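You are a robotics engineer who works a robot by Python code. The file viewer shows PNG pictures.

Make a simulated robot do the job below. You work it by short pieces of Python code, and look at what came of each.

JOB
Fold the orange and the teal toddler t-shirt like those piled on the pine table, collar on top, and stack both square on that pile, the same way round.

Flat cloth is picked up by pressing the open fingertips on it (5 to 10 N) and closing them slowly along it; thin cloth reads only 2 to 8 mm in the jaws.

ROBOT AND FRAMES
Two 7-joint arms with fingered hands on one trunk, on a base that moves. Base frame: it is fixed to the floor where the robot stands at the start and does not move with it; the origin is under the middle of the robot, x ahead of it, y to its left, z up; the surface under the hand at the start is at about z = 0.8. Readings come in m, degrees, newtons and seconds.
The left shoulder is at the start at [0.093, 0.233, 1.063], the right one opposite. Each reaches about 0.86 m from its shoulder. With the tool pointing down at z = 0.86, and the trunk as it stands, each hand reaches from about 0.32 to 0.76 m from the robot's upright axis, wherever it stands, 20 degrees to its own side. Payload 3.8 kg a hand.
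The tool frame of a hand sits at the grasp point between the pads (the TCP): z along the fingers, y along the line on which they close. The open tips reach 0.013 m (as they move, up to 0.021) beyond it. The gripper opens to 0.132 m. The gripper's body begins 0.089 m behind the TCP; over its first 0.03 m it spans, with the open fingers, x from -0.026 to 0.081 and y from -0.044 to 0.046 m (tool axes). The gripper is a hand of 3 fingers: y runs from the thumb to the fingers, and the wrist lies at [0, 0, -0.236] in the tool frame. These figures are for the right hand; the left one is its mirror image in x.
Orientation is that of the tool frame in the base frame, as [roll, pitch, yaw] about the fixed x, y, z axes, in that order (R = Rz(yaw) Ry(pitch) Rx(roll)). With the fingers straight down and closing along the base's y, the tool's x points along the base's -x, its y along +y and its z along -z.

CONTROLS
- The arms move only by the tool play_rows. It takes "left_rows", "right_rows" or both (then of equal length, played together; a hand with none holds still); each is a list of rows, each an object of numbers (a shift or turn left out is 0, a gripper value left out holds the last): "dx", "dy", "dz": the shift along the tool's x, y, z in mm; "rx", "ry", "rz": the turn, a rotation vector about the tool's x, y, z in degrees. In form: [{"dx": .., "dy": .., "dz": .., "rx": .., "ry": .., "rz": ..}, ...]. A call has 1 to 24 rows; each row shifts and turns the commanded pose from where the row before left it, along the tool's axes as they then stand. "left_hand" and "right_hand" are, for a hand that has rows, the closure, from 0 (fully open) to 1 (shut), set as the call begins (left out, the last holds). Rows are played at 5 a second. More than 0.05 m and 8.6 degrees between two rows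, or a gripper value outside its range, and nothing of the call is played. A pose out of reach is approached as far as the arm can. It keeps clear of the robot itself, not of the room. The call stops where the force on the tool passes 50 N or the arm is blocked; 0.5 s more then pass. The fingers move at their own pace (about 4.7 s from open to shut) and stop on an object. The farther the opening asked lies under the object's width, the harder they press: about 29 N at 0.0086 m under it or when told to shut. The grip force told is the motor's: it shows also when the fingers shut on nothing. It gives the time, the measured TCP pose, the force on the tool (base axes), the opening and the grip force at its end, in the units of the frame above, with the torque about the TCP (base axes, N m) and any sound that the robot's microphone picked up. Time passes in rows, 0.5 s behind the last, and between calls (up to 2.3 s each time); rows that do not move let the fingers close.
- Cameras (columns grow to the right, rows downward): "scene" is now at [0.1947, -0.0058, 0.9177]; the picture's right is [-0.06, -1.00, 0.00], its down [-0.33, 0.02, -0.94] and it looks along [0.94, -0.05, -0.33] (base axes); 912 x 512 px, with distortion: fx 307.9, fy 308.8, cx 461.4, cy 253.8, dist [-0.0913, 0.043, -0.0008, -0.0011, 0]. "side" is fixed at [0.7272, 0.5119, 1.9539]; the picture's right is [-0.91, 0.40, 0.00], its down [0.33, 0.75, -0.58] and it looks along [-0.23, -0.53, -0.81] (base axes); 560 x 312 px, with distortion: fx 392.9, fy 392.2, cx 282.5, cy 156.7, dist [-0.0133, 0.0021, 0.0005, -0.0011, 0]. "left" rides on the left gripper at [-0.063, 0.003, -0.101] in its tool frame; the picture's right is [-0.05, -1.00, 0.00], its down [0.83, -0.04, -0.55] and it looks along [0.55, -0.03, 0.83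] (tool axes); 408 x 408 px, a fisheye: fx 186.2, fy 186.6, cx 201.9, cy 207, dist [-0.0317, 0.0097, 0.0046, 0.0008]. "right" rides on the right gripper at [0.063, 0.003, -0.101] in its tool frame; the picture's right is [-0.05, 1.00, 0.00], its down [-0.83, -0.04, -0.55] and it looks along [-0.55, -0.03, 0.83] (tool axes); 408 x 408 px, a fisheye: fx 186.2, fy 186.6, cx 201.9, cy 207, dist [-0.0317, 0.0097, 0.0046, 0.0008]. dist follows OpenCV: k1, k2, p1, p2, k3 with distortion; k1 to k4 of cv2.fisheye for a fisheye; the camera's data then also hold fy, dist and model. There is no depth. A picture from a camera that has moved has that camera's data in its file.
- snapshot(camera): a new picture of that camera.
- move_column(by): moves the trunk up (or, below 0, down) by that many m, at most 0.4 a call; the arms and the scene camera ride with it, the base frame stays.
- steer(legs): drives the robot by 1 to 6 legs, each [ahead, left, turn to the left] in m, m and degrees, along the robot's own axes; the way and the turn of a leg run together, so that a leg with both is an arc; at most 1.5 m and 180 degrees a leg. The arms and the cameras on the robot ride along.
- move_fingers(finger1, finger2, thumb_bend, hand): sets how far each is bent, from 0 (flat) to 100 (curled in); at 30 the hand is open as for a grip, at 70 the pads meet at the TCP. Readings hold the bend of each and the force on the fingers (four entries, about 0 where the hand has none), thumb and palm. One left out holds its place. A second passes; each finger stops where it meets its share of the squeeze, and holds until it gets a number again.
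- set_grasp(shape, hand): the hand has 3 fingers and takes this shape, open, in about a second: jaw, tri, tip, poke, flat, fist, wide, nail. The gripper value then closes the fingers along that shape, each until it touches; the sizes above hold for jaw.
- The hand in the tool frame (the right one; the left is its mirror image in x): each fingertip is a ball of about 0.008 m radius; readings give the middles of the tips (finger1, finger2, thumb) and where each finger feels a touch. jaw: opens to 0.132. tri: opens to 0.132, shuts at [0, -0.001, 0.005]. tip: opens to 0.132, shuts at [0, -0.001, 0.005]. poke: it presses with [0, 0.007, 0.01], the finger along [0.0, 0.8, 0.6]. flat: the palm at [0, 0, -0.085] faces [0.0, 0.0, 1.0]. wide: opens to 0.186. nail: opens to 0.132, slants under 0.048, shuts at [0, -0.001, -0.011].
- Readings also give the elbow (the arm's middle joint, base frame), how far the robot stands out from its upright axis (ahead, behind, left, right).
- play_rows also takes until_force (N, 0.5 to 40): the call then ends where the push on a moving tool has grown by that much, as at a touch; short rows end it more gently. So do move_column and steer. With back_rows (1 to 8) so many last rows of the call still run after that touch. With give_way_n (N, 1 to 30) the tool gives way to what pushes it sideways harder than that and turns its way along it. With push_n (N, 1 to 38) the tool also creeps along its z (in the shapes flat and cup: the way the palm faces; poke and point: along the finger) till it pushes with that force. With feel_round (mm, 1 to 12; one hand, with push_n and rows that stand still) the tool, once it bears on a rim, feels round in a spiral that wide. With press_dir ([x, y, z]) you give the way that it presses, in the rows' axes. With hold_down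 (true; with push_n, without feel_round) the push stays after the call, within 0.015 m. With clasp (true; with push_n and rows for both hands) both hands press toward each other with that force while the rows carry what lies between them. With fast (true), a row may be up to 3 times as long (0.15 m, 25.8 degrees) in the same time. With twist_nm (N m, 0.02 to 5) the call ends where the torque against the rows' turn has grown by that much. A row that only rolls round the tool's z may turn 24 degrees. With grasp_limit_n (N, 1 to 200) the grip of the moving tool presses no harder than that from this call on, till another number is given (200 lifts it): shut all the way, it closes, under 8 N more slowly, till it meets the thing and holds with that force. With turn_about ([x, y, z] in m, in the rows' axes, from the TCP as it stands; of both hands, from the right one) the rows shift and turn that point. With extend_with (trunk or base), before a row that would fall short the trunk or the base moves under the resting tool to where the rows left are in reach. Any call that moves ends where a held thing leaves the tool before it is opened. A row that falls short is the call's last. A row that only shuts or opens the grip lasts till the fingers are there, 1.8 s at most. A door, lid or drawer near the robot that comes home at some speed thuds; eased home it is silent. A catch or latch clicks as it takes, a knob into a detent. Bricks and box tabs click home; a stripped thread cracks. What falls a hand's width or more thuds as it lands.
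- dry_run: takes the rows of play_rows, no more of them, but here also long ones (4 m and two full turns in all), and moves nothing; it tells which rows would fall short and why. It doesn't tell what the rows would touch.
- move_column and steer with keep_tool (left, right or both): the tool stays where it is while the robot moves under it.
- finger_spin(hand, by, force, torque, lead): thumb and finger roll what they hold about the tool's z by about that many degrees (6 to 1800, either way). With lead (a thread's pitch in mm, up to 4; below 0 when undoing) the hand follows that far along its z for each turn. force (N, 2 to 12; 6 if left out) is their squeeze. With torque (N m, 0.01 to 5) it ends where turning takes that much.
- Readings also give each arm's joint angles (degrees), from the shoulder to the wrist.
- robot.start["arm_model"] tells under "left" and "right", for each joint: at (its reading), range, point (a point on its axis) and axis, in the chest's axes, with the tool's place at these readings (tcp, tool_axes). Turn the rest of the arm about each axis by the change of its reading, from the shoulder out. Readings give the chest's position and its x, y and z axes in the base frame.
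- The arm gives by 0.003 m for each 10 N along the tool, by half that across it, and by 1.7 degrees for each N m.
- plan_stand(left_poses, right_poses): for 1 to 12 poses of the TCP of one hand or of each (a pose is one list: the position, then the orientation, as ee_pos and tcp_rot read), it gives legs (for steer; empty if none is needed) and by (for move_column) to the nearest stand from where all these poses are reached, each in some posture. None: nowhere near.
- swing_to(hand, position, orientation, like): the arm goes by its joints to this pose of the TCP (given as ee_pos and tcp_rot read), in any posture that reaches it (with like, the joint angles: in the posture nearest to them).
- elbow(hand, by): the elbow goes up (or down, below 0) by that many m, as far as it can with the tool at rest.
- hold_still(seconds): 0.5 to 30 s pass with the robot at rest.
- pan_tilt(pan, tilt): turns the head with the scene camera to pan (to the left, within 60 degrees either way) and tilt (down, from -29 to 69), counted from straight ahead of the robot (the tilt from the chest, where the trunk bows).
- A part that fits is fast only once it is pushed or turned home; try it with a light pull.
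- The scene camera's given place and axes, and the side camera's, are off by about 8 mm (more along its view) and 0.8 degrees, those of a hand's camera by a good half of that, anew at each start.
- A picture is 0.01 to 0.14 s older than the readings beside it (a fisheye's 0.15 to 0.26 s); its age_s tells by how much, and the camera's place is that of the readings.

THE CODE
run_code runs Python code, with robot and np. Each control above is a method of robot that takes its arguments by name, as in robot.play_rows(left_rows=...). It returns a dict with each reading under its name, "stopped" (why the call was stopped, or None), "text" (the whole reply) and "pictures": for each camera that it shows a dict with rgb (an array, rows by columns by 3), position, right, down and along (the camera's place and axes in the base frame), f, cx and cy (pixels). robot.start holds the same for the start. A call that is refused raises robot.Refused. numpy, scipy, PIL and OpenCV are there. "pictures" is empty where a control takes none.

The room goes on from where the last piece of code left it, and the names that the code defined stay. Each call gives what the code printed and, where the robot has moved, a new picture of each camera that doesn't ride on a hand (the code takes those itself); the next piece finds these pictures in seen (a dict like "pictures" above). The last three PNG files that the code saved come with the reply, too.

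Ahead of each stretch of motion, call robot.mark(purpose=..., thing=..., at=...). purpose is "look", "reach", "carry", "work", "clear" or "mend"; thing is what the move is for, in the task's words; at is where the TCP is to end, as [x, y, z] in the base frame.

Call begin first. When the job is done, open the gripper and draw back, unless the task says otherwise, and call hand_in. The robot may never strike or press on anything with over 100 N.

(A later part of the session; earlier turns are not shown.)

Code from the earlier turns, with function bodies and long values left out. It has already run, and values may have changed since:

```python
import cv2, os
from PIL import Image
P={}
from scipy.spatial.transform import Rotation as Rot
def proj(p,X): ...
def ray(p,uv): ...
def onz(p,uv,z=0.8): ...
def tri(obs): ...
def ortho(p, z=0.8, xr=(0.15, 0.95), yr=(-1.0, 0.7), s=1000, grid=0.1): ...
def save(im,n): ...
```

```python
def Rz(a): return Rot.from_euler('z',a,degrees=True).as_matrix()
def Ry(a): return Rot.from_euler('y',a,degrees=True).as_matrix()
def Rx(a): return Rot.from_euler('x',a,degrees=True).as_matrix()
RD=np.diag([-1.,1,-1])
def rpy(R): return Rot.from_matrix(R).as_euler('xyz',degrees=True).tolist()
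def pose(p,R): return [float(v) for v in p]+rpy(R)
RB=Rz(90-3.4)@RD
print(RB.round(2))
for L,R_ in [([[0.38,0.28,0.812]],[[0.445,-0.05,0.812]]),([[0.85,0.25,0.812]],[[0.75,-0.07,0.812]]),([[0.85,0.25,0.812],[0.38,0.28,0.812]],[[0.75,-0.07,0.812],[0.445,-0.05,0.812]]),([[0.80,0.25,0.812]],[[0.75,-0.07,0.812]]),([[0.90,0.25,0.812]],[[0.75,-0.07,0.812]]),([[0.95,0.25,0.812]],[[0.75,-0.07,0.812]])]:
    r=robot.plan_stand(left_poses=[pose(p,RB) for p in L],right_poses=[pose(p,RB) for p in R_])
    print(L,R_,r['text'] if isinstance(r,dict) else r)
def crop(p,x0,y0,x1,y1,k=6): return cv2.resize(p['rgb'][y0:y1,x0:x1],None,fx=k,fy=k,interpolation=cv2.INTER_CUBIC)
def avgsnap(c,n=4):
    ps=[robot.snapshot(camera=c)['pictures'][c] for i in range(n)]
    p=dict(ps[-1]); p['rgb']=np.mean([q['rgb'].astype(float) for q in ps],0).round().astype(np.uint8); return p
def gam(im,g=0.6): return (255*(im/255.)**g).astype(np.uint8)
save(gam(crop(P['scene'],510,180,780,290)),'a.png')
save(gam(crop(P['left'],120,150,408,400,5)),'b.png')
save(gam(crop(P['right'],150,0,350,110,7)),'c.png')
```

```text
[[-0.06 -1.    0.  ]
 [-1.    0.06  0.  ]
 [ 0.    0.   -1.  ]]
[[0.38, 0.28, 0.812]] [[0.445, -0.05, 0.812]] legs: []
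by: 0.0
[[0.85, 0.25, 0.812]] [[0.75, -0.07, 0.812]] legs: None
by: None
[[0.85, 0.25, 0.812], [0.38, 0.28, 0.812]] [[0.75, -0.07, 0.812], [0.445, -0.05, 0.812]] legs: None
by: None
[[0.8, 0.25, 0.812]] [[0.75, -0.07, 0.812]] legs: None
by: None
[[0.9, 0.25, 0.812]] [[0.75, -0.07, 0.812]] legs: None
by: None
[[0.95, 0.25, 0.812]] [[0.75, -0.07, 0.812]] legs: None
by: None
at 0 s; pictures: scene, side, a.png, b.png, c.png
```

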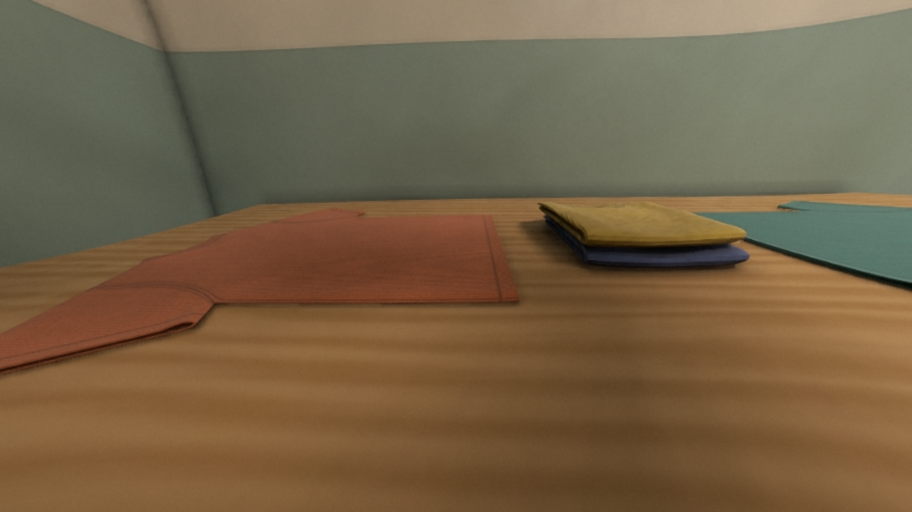

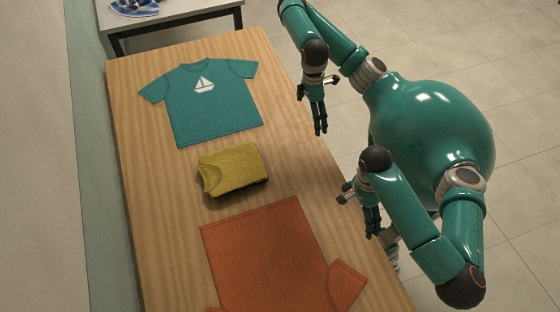

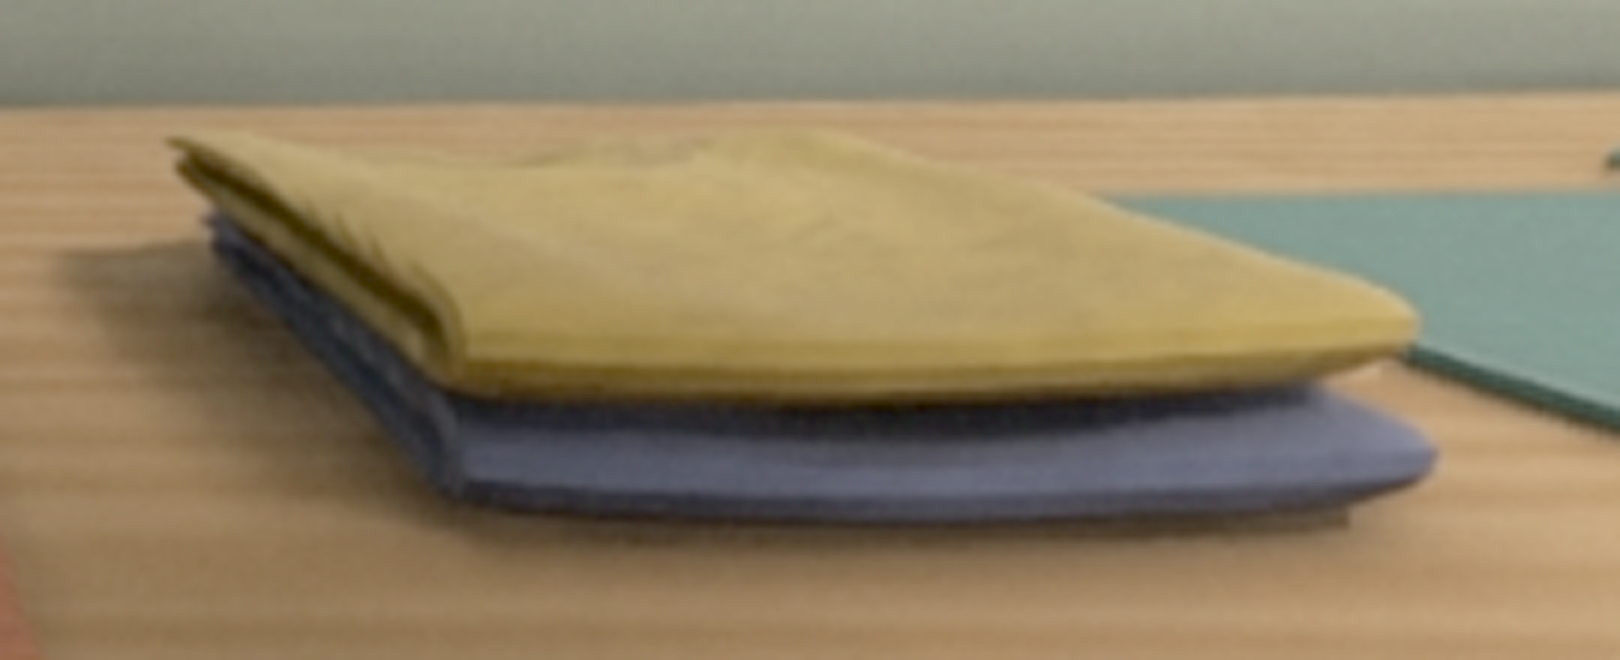

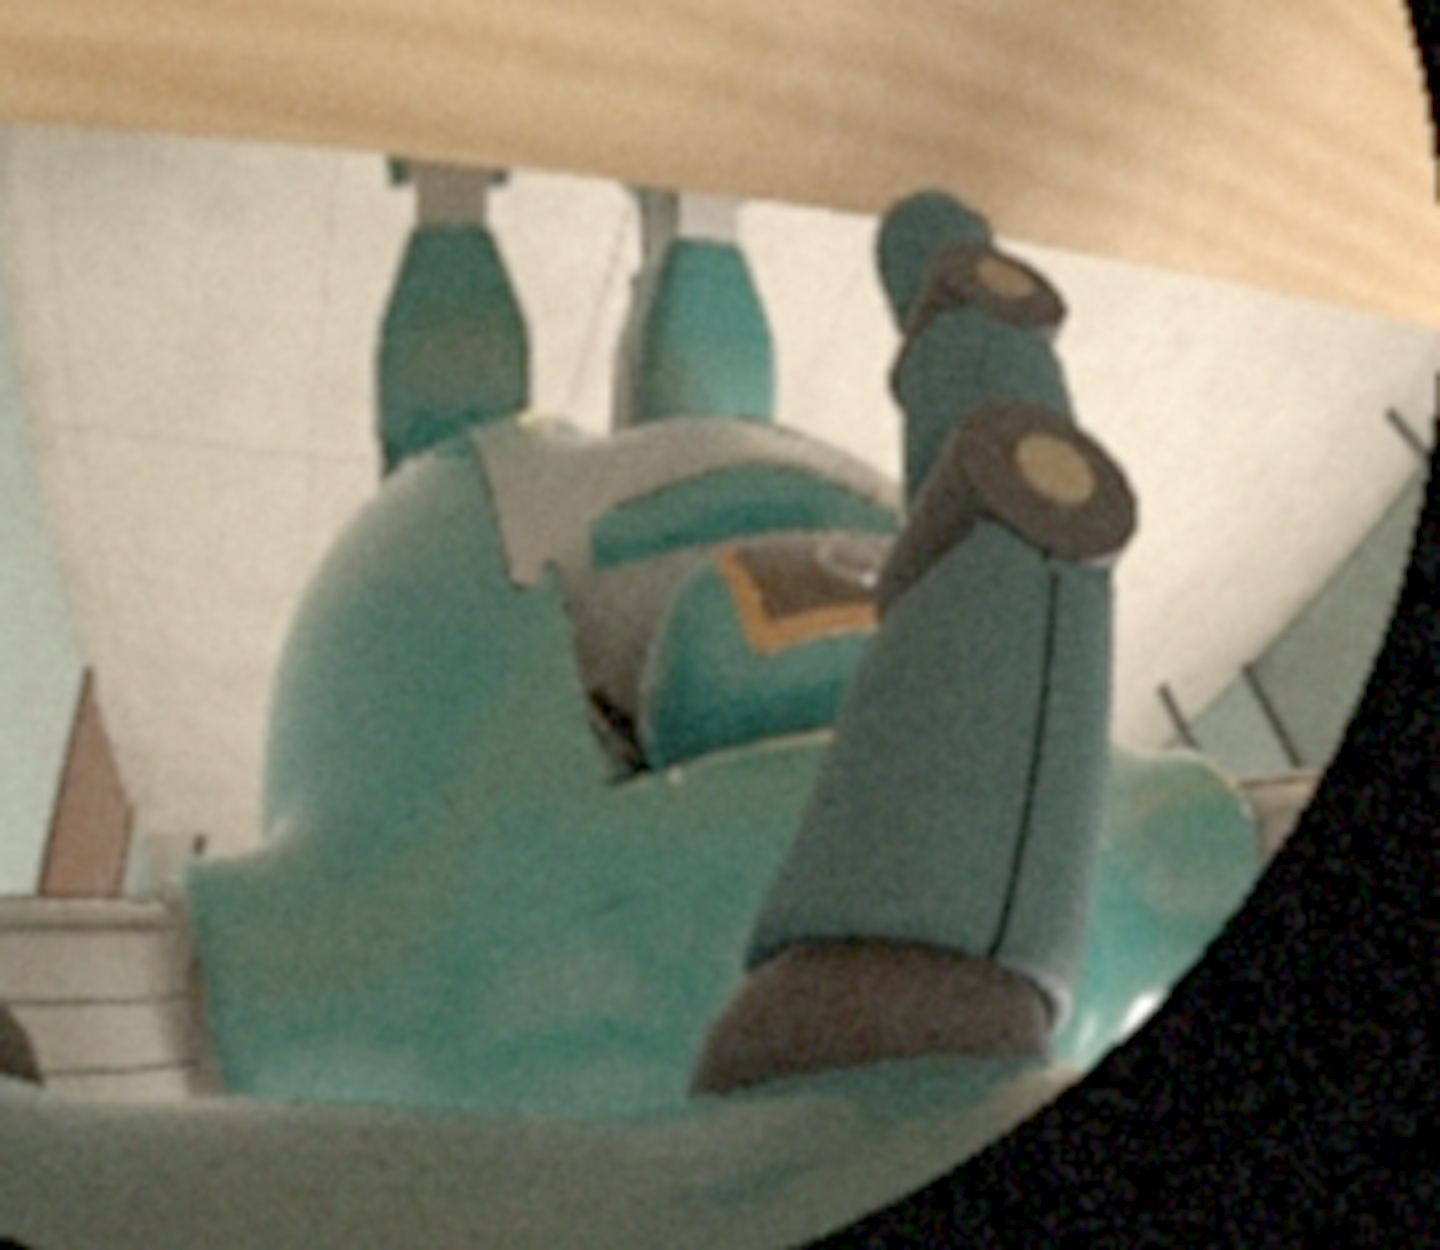

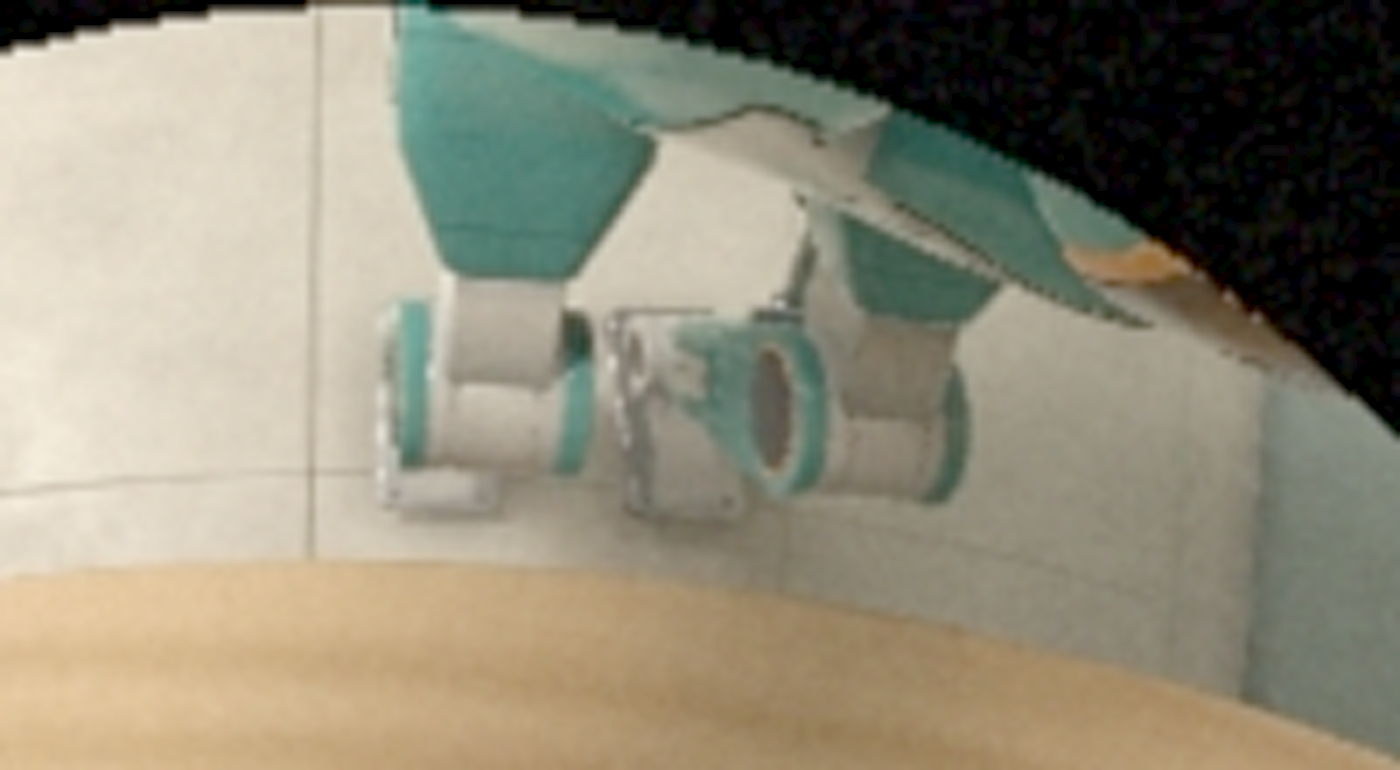

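```python
from scipy.spatial.transform import Slerp
S=dict(robot.start)
def cur(h): 
    return np.array(S[h+'_ee_pos'],float), Rot.from_euler('xyz',S[h+'_tcp_rot'],degrees=True).as_matrix()
def torows(start,poses):
    p,R=start; rows=[]
    for q,Q in poses:
        d=R.T@(np.asarray(q)-p)*1000; rv=Rot.from_matrix(R.T@Q).as_rotvec(degrees=True)
        rows.append(dict(dx=float(d[0]),dy=float(d[1]),dz=float(d[2]),rx=float(rv[0]),ry=float(rv[1]),rz=float(rv[2])))
        p,R=np.asarray(q,float),Q
    return rows
def lin(a,b,n):
    sl=Slerp([0,1],Rot.from_matrix([a[1],b[1]]))
    return [(np.asarray(a[0])+(np.asarray(b[0])-np.asarray(a[0]))*t,sl(t).as_matrix()) for t in np.arange(1,n+1)/n]
for h,y in (('left',0.25),('right',-0.07)):
  for name,R in (('RB',RB),('RD',RD),('RDt30',Ry(-30)@RD),('RBt30',Ry(-30)@RB)):
    a=(np.array([0.6,y,0.812]),R)
    poses=[a]+lin(a,(np.array([0.92,y,0.812]),R),16)
    r=robot.dry_run(**{h+'_rows':torows(cur(h),poses)})
    print(h,name,r['text'][:700]);print()
for x in (0.68,0.70,0.72,0.74,0.76,0.78,0.8,0.82,0.85):
    print(x,robot.plan_stand(left_poses=[pose([x,0.25,0.812],RB)])['text'].replace('\n',' '),'|',robot.plan_stand(left_poses=[pose([x,0.25,0.812],RB)],right_poses=[pose([x,-0.07,0.812],RB)])['text'].replace('\n',' '))
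```

```text
left RB left hand would fall short: row 7, 8, 9, 10, 11, 12, 13, 14, 15, 16, 17 (row 7: the arm is stretched; short by 0.005 m and 0.0 degrees; no clear posture reaches the last pose from here; it does with the base 0.3 m ahead and 0.0 to the left; with extend_with the robot looks for a place from which the rows are in reach)
left fingertips at the last pose, as now bent (base frame): [[0.848, 0.266, 0.807], [0.846, 0.242, 0.807], [0.996, 0.245, 0.809]]

left RD left hand would fall short: row 7, 8, 9, 10, 11, 12, 13, 14, 15, 16, 17 (row 7: the arm is stretched; short by 0.004 m and 0.0 degrees; no clear posture reaches the last pose from here; it does with the base 0.3 m ahead and 0.0 to the left; with extend_with the robot looks for a place from which the rows are in reach)
left fingertips at the last pose, as now bent (base frame): [[0.932, 0.323, 0.807], [0.908, 0.323, 0.807], [0.92, 0.174, 0.809]]

left RDt30 left hand would fall short: row 13, 14, 15, 16, 17 (row 13: the arm is stretched; short by 0.007 m and 0.0 degrees; no clear posture reaches the last pose from here; it does with the base 0.2 m ahead and 0.0 to the left; with extend_with the robot looks for a place from which the rows are in reach)
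left fingertips at the last pose, as now bent (base frame): [[0.933, 0.323, 0.814], [0.912, 0.323, 0.802], [0.922, 0.174, 0.809]]

left RBt30 left hand would fall short: row 13, 14, 15, 16, 17 (row 13: the arm is stretched; short by 0.008 m and 0.0 degrees; no clear posture reaches the last pose from here; it does with the base 0.2 m ahead and 0.0 to the left; with extend_with the robot looks for a place from which the rows are in reach)
left fingertips at the last pose, as now bent (base frame): [[0.859, 0.265, 0.772], [0.858, 0.241, 0.771], [0.987, 0.244, 0.847]]

right RB right hand would fall short: row 6, 7, 8, 9, 10, 11, 12, 13, 14, 15, 16, 17 (row 6: the arm is stretched; short by 0.006 m and 0.0 degrees; no clear posture reaches the last pose from here; it does with the base 0.3 m ahead and 0.0 to the left; with extend_with the robot looks for a place from which the rows are in reach)
right fingertips at the last pose, as now bent (base frame): [[0.846, -0.077, 0.807], [0.847, -0.053, 0.807], [0.995, -0.074, 0.808]]

right RD right hand would fall short: row 6, 7, 8, 9, 10, 11, 12, 13, 14, 15, 16, 17 (row 6: the arm is stretched; short by 0.006 m and 0.0 degrees; no clear posture reaches the last pose from here; it does with the base 0.3 m ahead and 0.0 to the left; with extend_with the robot looks for a place from which the rows are in reach)
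right fingertips at the last pose, as now bent (base frame): [[0.908, 0.004, 0.807], [0.932, 0.004, 0.807], [0.92, -0.145, 0.808]]

right RDt30 right hand would fall short: row 12, 13, 14, 15, 16, 17 (row 12: the arm is stretched; short by 0.009 m and 0.0 degrees; no clear posture reaches the last pose from here; it does with the base 0.2 m ahead and 0.0 to the left; with extend_with the robot looks for a place from which the rows are in reach)
right fingertips at the last pose, as now bent (base frame): [[0.912, 0.004, 0.801], [0.933, 0.004, 0.813], [0.922, -0.145, 0.808]]

right RBt30 right hand would fall short: row 12, 13, 14, 15, 16, 17 (row 12: the arm is stretched; short by 0.009 m and 0.0 degrees; no clear posture reaches the last pose from here; it does with the base 0.2 m ahead and 0.0 to the left; with extend_with the robot looks for a place from which the rows are in reach)
right fingertips at the last pose, as now bent (base frame): [[0.858, -0.078, 0.77], [0.859, -0.054, 0.771], [0.987, -0.075, 0.846]]

0.68 legs: [[0.075, 0.0, 0.0], [0.0, 0.0, -15.0]] by: 0.0 | legs: [[0.15, 0.075, 0.0]] by: 0.1
0.7 legs: [[0.075, 0.0, 0.0], [0.0, 0.0, -15.0]] by: 0.0 | legs: [[0.15, 0.075, 0.0]] by: 0.1
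0.72 legs: [[0.075, 0.0, 0.0], [0.0, 0.0, -15.0]] by: 0.0 | legs: [[0.15, 0.075, 0.0]] by: 0.1
0.74 legs: [[0.075, 0.0, 0.0], [0.0, 0.0, -30.0]] by: 0.0 | legs: [[0.15, 0.075, 0.0]] by: 0.1
0.76 legs: [[0.075, 0.0, 0.0], [0.0, 0.0, -30.0]] by: 0.0 | legs: [[0.15, 0.075, 0.0]] by: 0.1
0.78 legs: [[0.15, 0.0, 0.0], [0.0, 0.0, -30.0]] by: 0.1 | legs: None by: None
0.8 legs: [[0.075, 0.075, 0.0], [0.0, 0.0, -60.0]] by: 0.0 | legs: None by: None
0.82 legs: [[0.075, 0.15, 0.0], [0.0, 0.0, -60.0]] by: 0.0 | legs: None by: None
0.85 legs: [[0.075, 0.15, 0.0], [0.0, 0.0, -60.0]] by: 0.0 | legs: None by: None
at 0 s; pictures: scene, side
```

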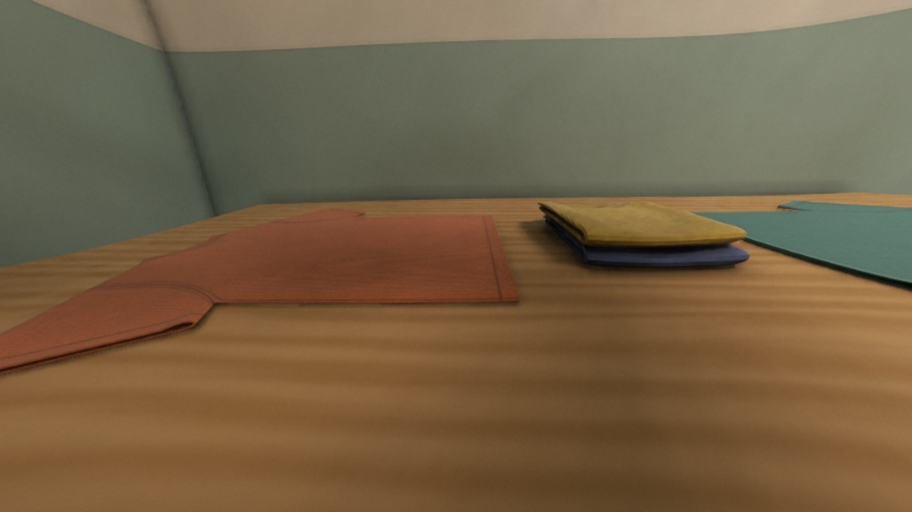

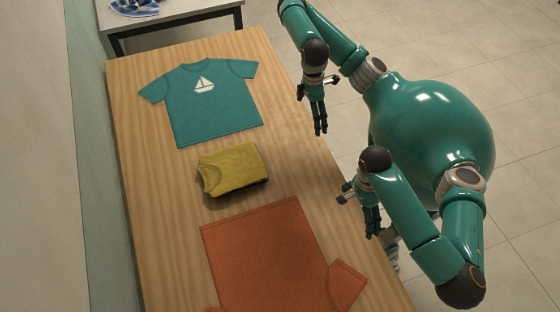

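```python
RA=Rz(-90-3.4)@RD
for name,R in (('RB',RB),('RA',RA)):
  for h,y in (('left',0.27),('right',-0.05),('left',0.17),('right',-0.15)):
    a=(np.array([0.44,y,0.83]),R)
    poses=lin(cur(h),a,4)+lin(a,(np.array([0.16,y,0.85]),R),14)
    r=robot.dry_run(**{h+'_rows':torows(cur(h),poses)})
    print(h,y,name,r['text'][:300].split('\n')[0]);print()
print(r.keys())
```

```text
left 0.27 RB left hand would fall short: row 10, 11, 12, 13, 14, 15, 16, 17, 18 (row 10: joint 4 at its end (1 is at the shoulder); short by 0.019 m and 0.0 degrees; the last pose is in reach with the trunk moved by -0.25 m; with extend_with the robot looks for a place from which the rows are in reach)

right -0.05 RB right hand would fall short: row 14, 15, 16, 17, 18 (row 14: joint 4, 6 at its end (1 is at the shoulder); short by 0.012 m and 0.0 degrees; no clear posture reaches the last pose from here; it does with the base -0.1 m ahead and 0.0 to the left; with extend_with the robot looks for a place from whi

left 0.17 RB left hand would fall short: row 10, 11, 12, 13, 14, 15, 16, 17, 18 (row 10: joint 4 at its end (1 is at the shoulder); short by 0.014 m and 0.0 degrees; the last pose is in reach with the trunk moved by -0.25 m; with extend_with the robot looks for a place from which the rows are in reach)

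right -0.15 RB right hand would fall short: row 10, 11, 12, 13, 14, 15, 16, 17, 18 (row 10: joint 4 at its end (1 is at the shoulder); short by 0.008 m and 0.0 degrees; the last pose is in reach with the trunk moved by -0.3 m; with extend_with the robot looks for a place from which the rows are in reach)

left 0.27 RA left hand would fall short: row 10, 11, 12, 13, 14, 15, 16, 17, 18 (row 10: joint 4 at its end (1 is at the shoulder); short by 0.016 m and 0.0 degrees; the last pose is in reach with the trunk moved by -0.25 m; with extend_with the robot looks for a place from which the rows are in reach)

right -0.05 RA right hand would fall short: row 14, 15, 16, 17, 18 (row 14: joint 1, 4 at its end (1 is at the shoulder); short by 0.016 m and 0.0 degrees; no clear posture reaches the last pose from here; it does with the base -0.1 m ahead and 0.0 to the left; with extend_with the robot looks for a place from whi

left 0.17 RA left hand would fall short: row 10, 11, 12, 13, 14, 15, 16, 17, 18 (row 10: joint 4, 6 at its end (1 is at the shoulder); short by 0.006 m and 0.0 degrees; the last pose is in reach with the trunk moved by -0.3 m; with extend_with the robot looks for a place from which the rows are in reach)

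right -0.15 RA right hand would fall short: row 10, 11, 12, 13, 14, 15, 16, 17, 18 (row 10: joint 4 at its end (1 is at the shoulder); short by 0.008 m and 0.0 degrees; the last pose is in reach with the trunk moved by -0.25 m; with extend_with the robot looks for a place from which the rows are in reach)

dict_keys(['stopped', 'text', 'right hand would fall short', 'right fingertips at the last pose, as now bent (base frame)', 'pictures'])
at 0 s; pictures: scene, side
```

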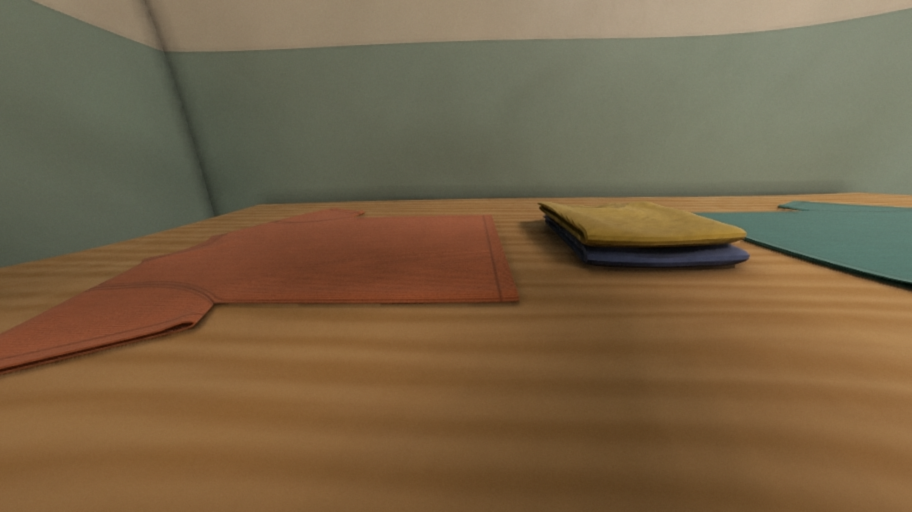

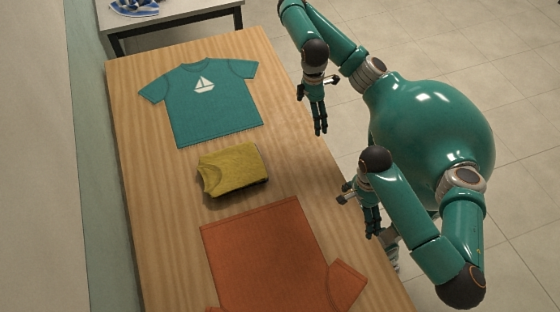

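```python
def upd(r):
    for k,v in r.items():
        if k not in ('pictures','text'): S[k]=v
    return r
def brief(r):
    print('t',r.get('clock'),'stopped',r.get('stopped'),'base',r.get('robot x, y, heading'))
    for h in ('left','right'):
        print(' ',h,r.get(h+'_ee_pos'),r.get(h+'_tcp_rot'),'F',r.get(h+'_ft_force'),'gap',r.get(h+'_finger_gap'),'grip',r.get(h+'_grasp_force'),'ff',r.get(h+'_finger forces'),'J',r.get(h+'_joint angles'))
    known=set(robot.start.keys())
    for k in r:
        if k not in known: print('  *',k,r[k])
def play(L=None,R=None,show=True,**kw):
    a={}
    if L is not None: a['left_rows']=torows(cur('left'),L)
    if R is not None: a['right_rows']=torows(cur('right'),R)
    r=upd(robot.play_rows(**a,**kw))
    if show: brief(r)
    return r
def dry(L=None,R=None):
    a={}
    if L is not None: a['left_rows']=torows(cur('left'),L)
    if R is not None: a['right_rows']=torows(cur('right'),R)
    t=robot.dry_run(**a)['text']
    print('\n'.join(l[:330] for l in t.split('\n') if 'fingertips' not in l))
def ease(n,k=0.6):
    t=np.arange(1,n+1)/n
    return (1-k)*t+k*(0.5-0.5*np.cos(np.pi*t))
def curve(keys,n,k=0.6,wrot=0.003):
    # smooth path through key poses, resampled evenly (with easing)
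    from scipy.interpolate import PchipInterpolator
    ps=np.array([np.asarray(a[0],float) for a in keys]); Rs=Rot.from_matrix([a[1] for a in keys])
    d=np.hypot(np.linalg.norm(np.diff(ps,axis=0),axis=1),wrot*np.degrees((Rs[:-1].inv()*Rs[1:]).magnitude()))+1e-6
    s=np.r_[0,np.cumsum(d)];s/=s[-1]
    f=PchipInterpolator(s,ps);sl=Slerp(s,Rs)
    return [(f(t),sl(t).as_matrix()) for t in np.clip(ease(n,k),0,1)]
def HR(az,tilt=0,roll=0):
    # az: heading (deg) from the fingers to the thumb; tilt>0: wrist leans to the thumb side; roll: about that heading
    return Rz(az)@Ry(tilt)@Rx(roll)@Rz(90)@RD
def dirv(a): return np.array([np.cos(np.radians(a)),np.sin(np.radians(a)),0])
def V(*a): return np.array(a,float)
def snaps(cs=('left','right')):
    return {c:robot.snapshot(camera=c)['pictures'][c] for c in cs}
def hands(Q,n='h.png',k=2):
    save(cv2.resize(np.hstack([gam(Q['left']['rgb'],0.8),gam(Q['right']['rgb'],0.8)]),None,fx=k,fy=k,interpolation=cv2.INTER_CUBIC),n)
gL=V(0.381,0.271,0.87); gR=V(0.429,-0.065,0.87)+0.0145*dirv(-3.4)+0.024*dirv(86.6)
L=curve([cur('left'),(gL+V(0,-0.01,0.05),HR(5+26) ),(gL,HR(26))],14)
R=curve([cur('right'),(gR+V(0,-0.01,0.05),HR(-3.4)),(gR,HR(-3.4))],14)
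print(HR(-3.4).round(2), np.allclose(HR(-3.4),RB))
def maxstep(start,Ps):
    rows=torows(start,Ps); return max(np.linalg.norm([r['dx'],r['dy'],r['dz']]) for r in rows),max(np.linalg.norm([r['rx'],r['ry'],r['rz']]) for r in rows)
L=curve([cur('left'),(gL,HR(26))],18,0.4)
R=curve([cur('right'),(gR,HR(-3.4))],18,0.4)
print(maxstep(cur('left'),L),maxstep(cur('right'),R))
dry(L,R)
```

```text
[[-0.06 -1.    0.  ]
 [-1.    0.06  0.  ]
 [ 0.    0.   -1.  ]] True
(np.float64(12.424491820747146), np.float64(7.915741549779597)) (np.float64(17.228637295244763), np.float64(5.901111497857072))
every row is in reach
at 0 s; pictures: scene, side
```

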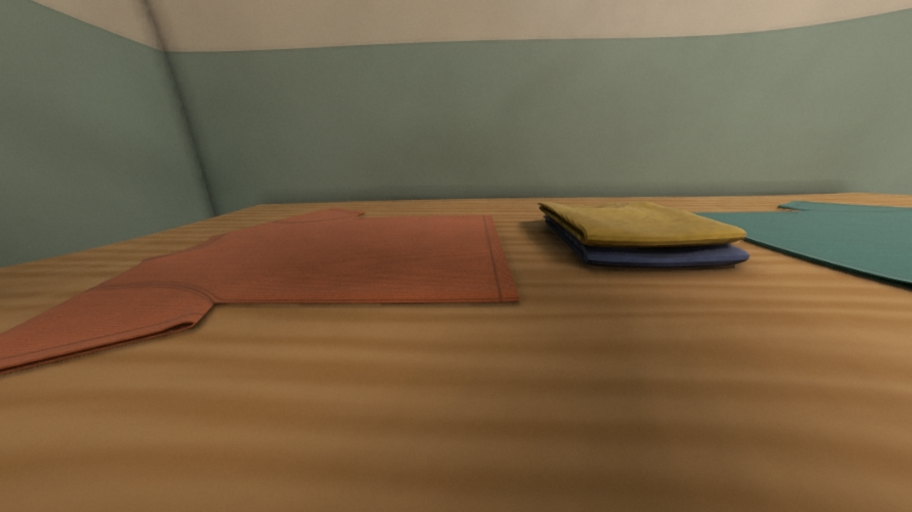

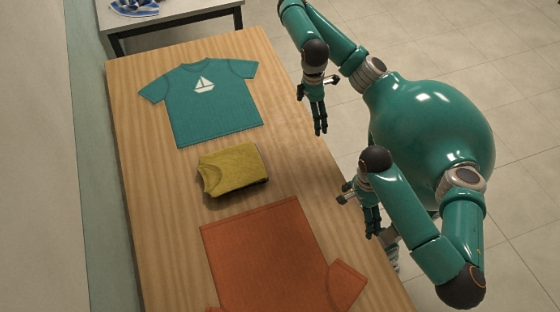

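```python
A0={c:avgsnap(c,4) for c in ('side','scene','left','right')}
robot.mark(purpose='reach',thing='orange t-shirt (near sleeve and hem corner)',at=gL.tolist())
r=play(L,R,left_hand=0.64,right_hand=0.64)
print(r['left_fingertips'],r['right_fingertips'],r['left_bend'],r['chest position'])
Q=snaps(); Q1=Q; hands(Q)
save(np.hstack([ortho(Q[c],z=0.803,xr=(0.25,0.9),yr=(-0.2,0.5),s=1200,grid=0.05) for c in ('left','right')]),'o.png')
```

```text
t 4.1 stopped None base [-0.005, -0.0005, -0.1]
  left [0.3808, 0.2704, 0.8701] [179.9, 0.1, -64.0] F [-0.1, -0.2, 0.3] gap 0.0481 grip 0.1 ff [0.1, 0.0, 0.0, 0.1, 0.1, 0.0] J [113.1, 97.2, -76.8, 134.6, -77.5, 83.3, 89.0]
  right [0.4446, -0.0419, 0.8699] [179.8, 0.0, -93.4] F [0.0, -0.4, 0.1] gap 0.0473 grip 0.0 ff [0.0, 0.1, 0.1, 0.0, 0.1, 0.0] J [122.9, 51.2, -79.1, 110.2, 100.2, -86.2, -90.8]
  * left joints allow a turn about the tool's z of [260.0, -80.0]
  * right joints allow a turn about the tool's z of [290.0, -80.0]
[[-0.0119, 0.0311, 0.0055], [0.0112, 0.0318, 0.0052], [-0.0004, -0.0334, 0.004]] [[0.0121, 0.0304, 0.0043], [-0.0125, 0.031, 0.0052], [-0.0004, -0.0327, 0.0042]] [56.0, 56.0, 55.0] [0.0461, 0.0001, 1.0521]
at 4 s; pictures: scene, side, h.png, o.png
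```

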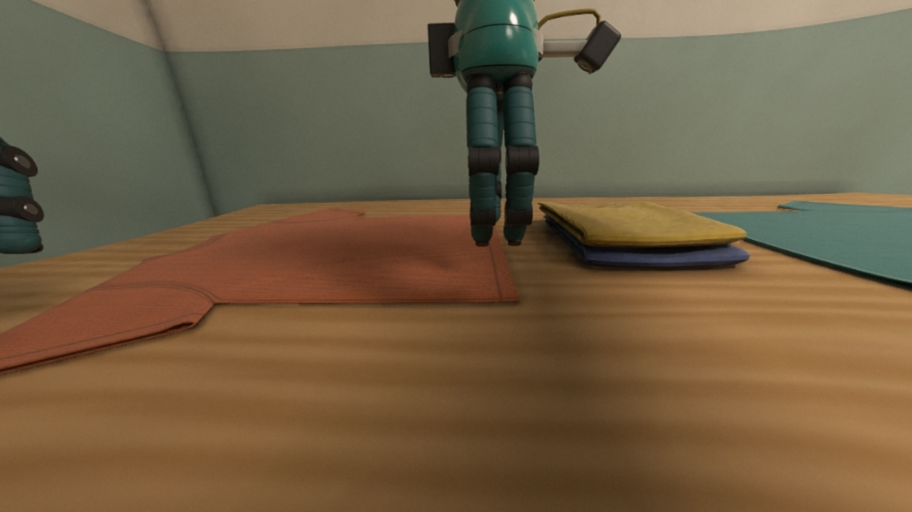

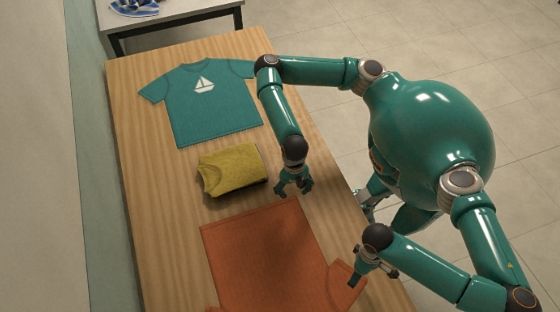

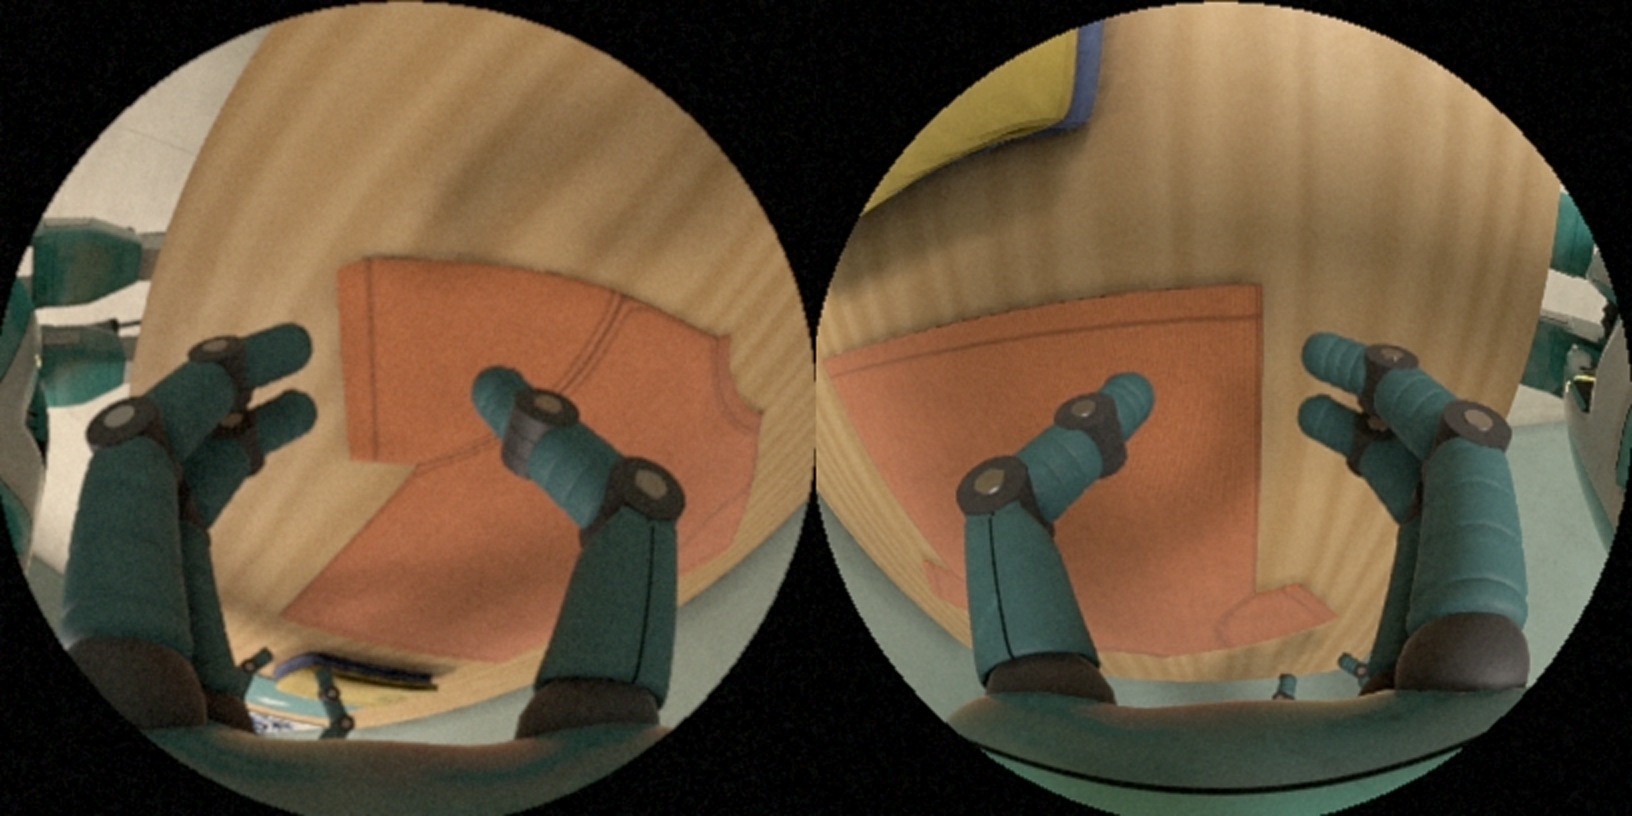

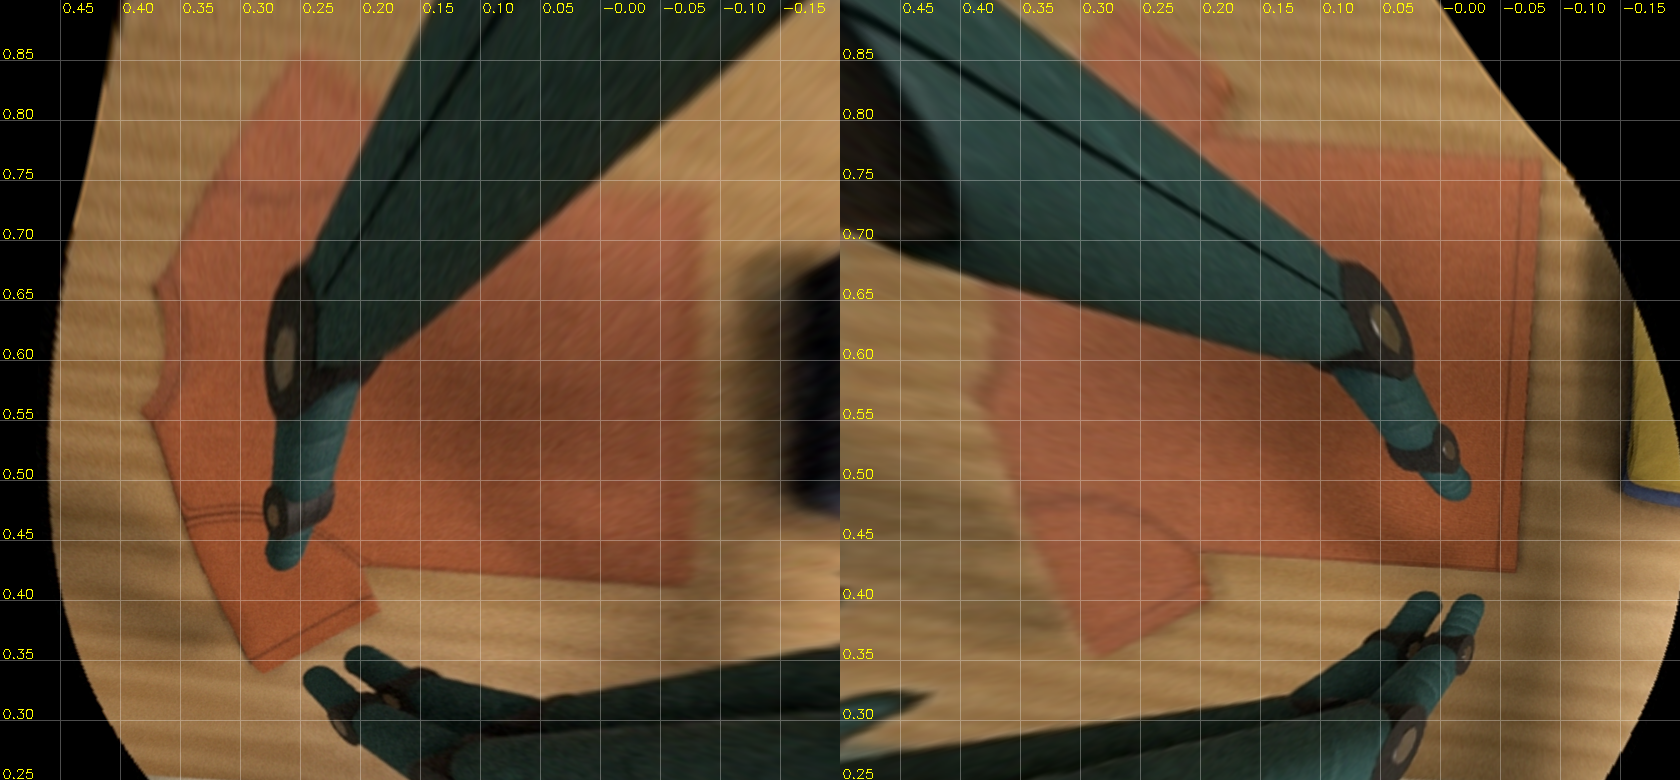

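```python
def tipsW(h,St=None):
    St=St or S
    p=np.array(St[h+'_ee_pos']);R=Rot.from_euler('xyz',St[h+'_tcp_rot'],degrees=True).as_matrix()
    return p+np.array(St[h+'_fingertips'])@R.T
S1=dict(S); S0=dict(robot.start)
def marked(p,pts,x0,y0,x1,y1,k):
    im=gam(crop(p,x0,y0,x1,y1,k),0.7).copy()
    for u,v in proj(p,pts):
        cv2.circle(im,(int((u-x0+0.5)*k),int((v-y0+0.5)*k)),4,(255,0,0),-1)
    for x in range((x0//20+1)*20,x1,20): cv2.putText(im,str(x),(int((x-x0+.5)*k)-12,12),0,0.45,(255,255,0),1); cv2.line(im,(int((x-x0+.5)*k),14),(int((x-x0+.5)*k),24),(255,255,0),1)
    for y in range((y0//20+1)*20,y1,20): cv2.putText(im,str(y),(0,int((y-y0+.5)*k)+4),0,0.45,(255,255,0),1); cv2.line(im,(30,int((y-y0+.5)*k)),(40,int((y-y0+.5)*k)),(255,255,0),1)
    return im
save(np.vstack([marked(Q1[h],tipsW(h,S1),40,110,400,250,4) for h in ('left','right')]),'a.png')
save(np.vstack([marked(A0[h],tipsW(h,S0),40,110,400,250,4) for h in ('left','right')]),'b.png')
for h in ('left','right'): print(proj(Q1[h],tipsW(h,S1)).round(1),proj(A0[h],tipsW(h,S0)).round(1),Q1[h]['position'],Q1[h]['along'])
```

```text
[[155.1 178.8]
 [156.6 209. ]
 [252.4 199.9]] [[ 93.8 178.6]
 [102.3 207.2]
 [300.5 203.1]] [0.3502 0.3246 0.9702] [ 0.2674 -0.4852 -0.8325]
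[[248.6 180.8]
 [246.4 211.8]
 [153.3 202.1]] [[307.5 180.4]
 [300.5 208. ]
 [101.6 204.6]] [ 0.4376 -0.1048  0.9696] [ 0.0593  0.5524 -0.8315]
at 4 s; pictures: a.png, b.png
```

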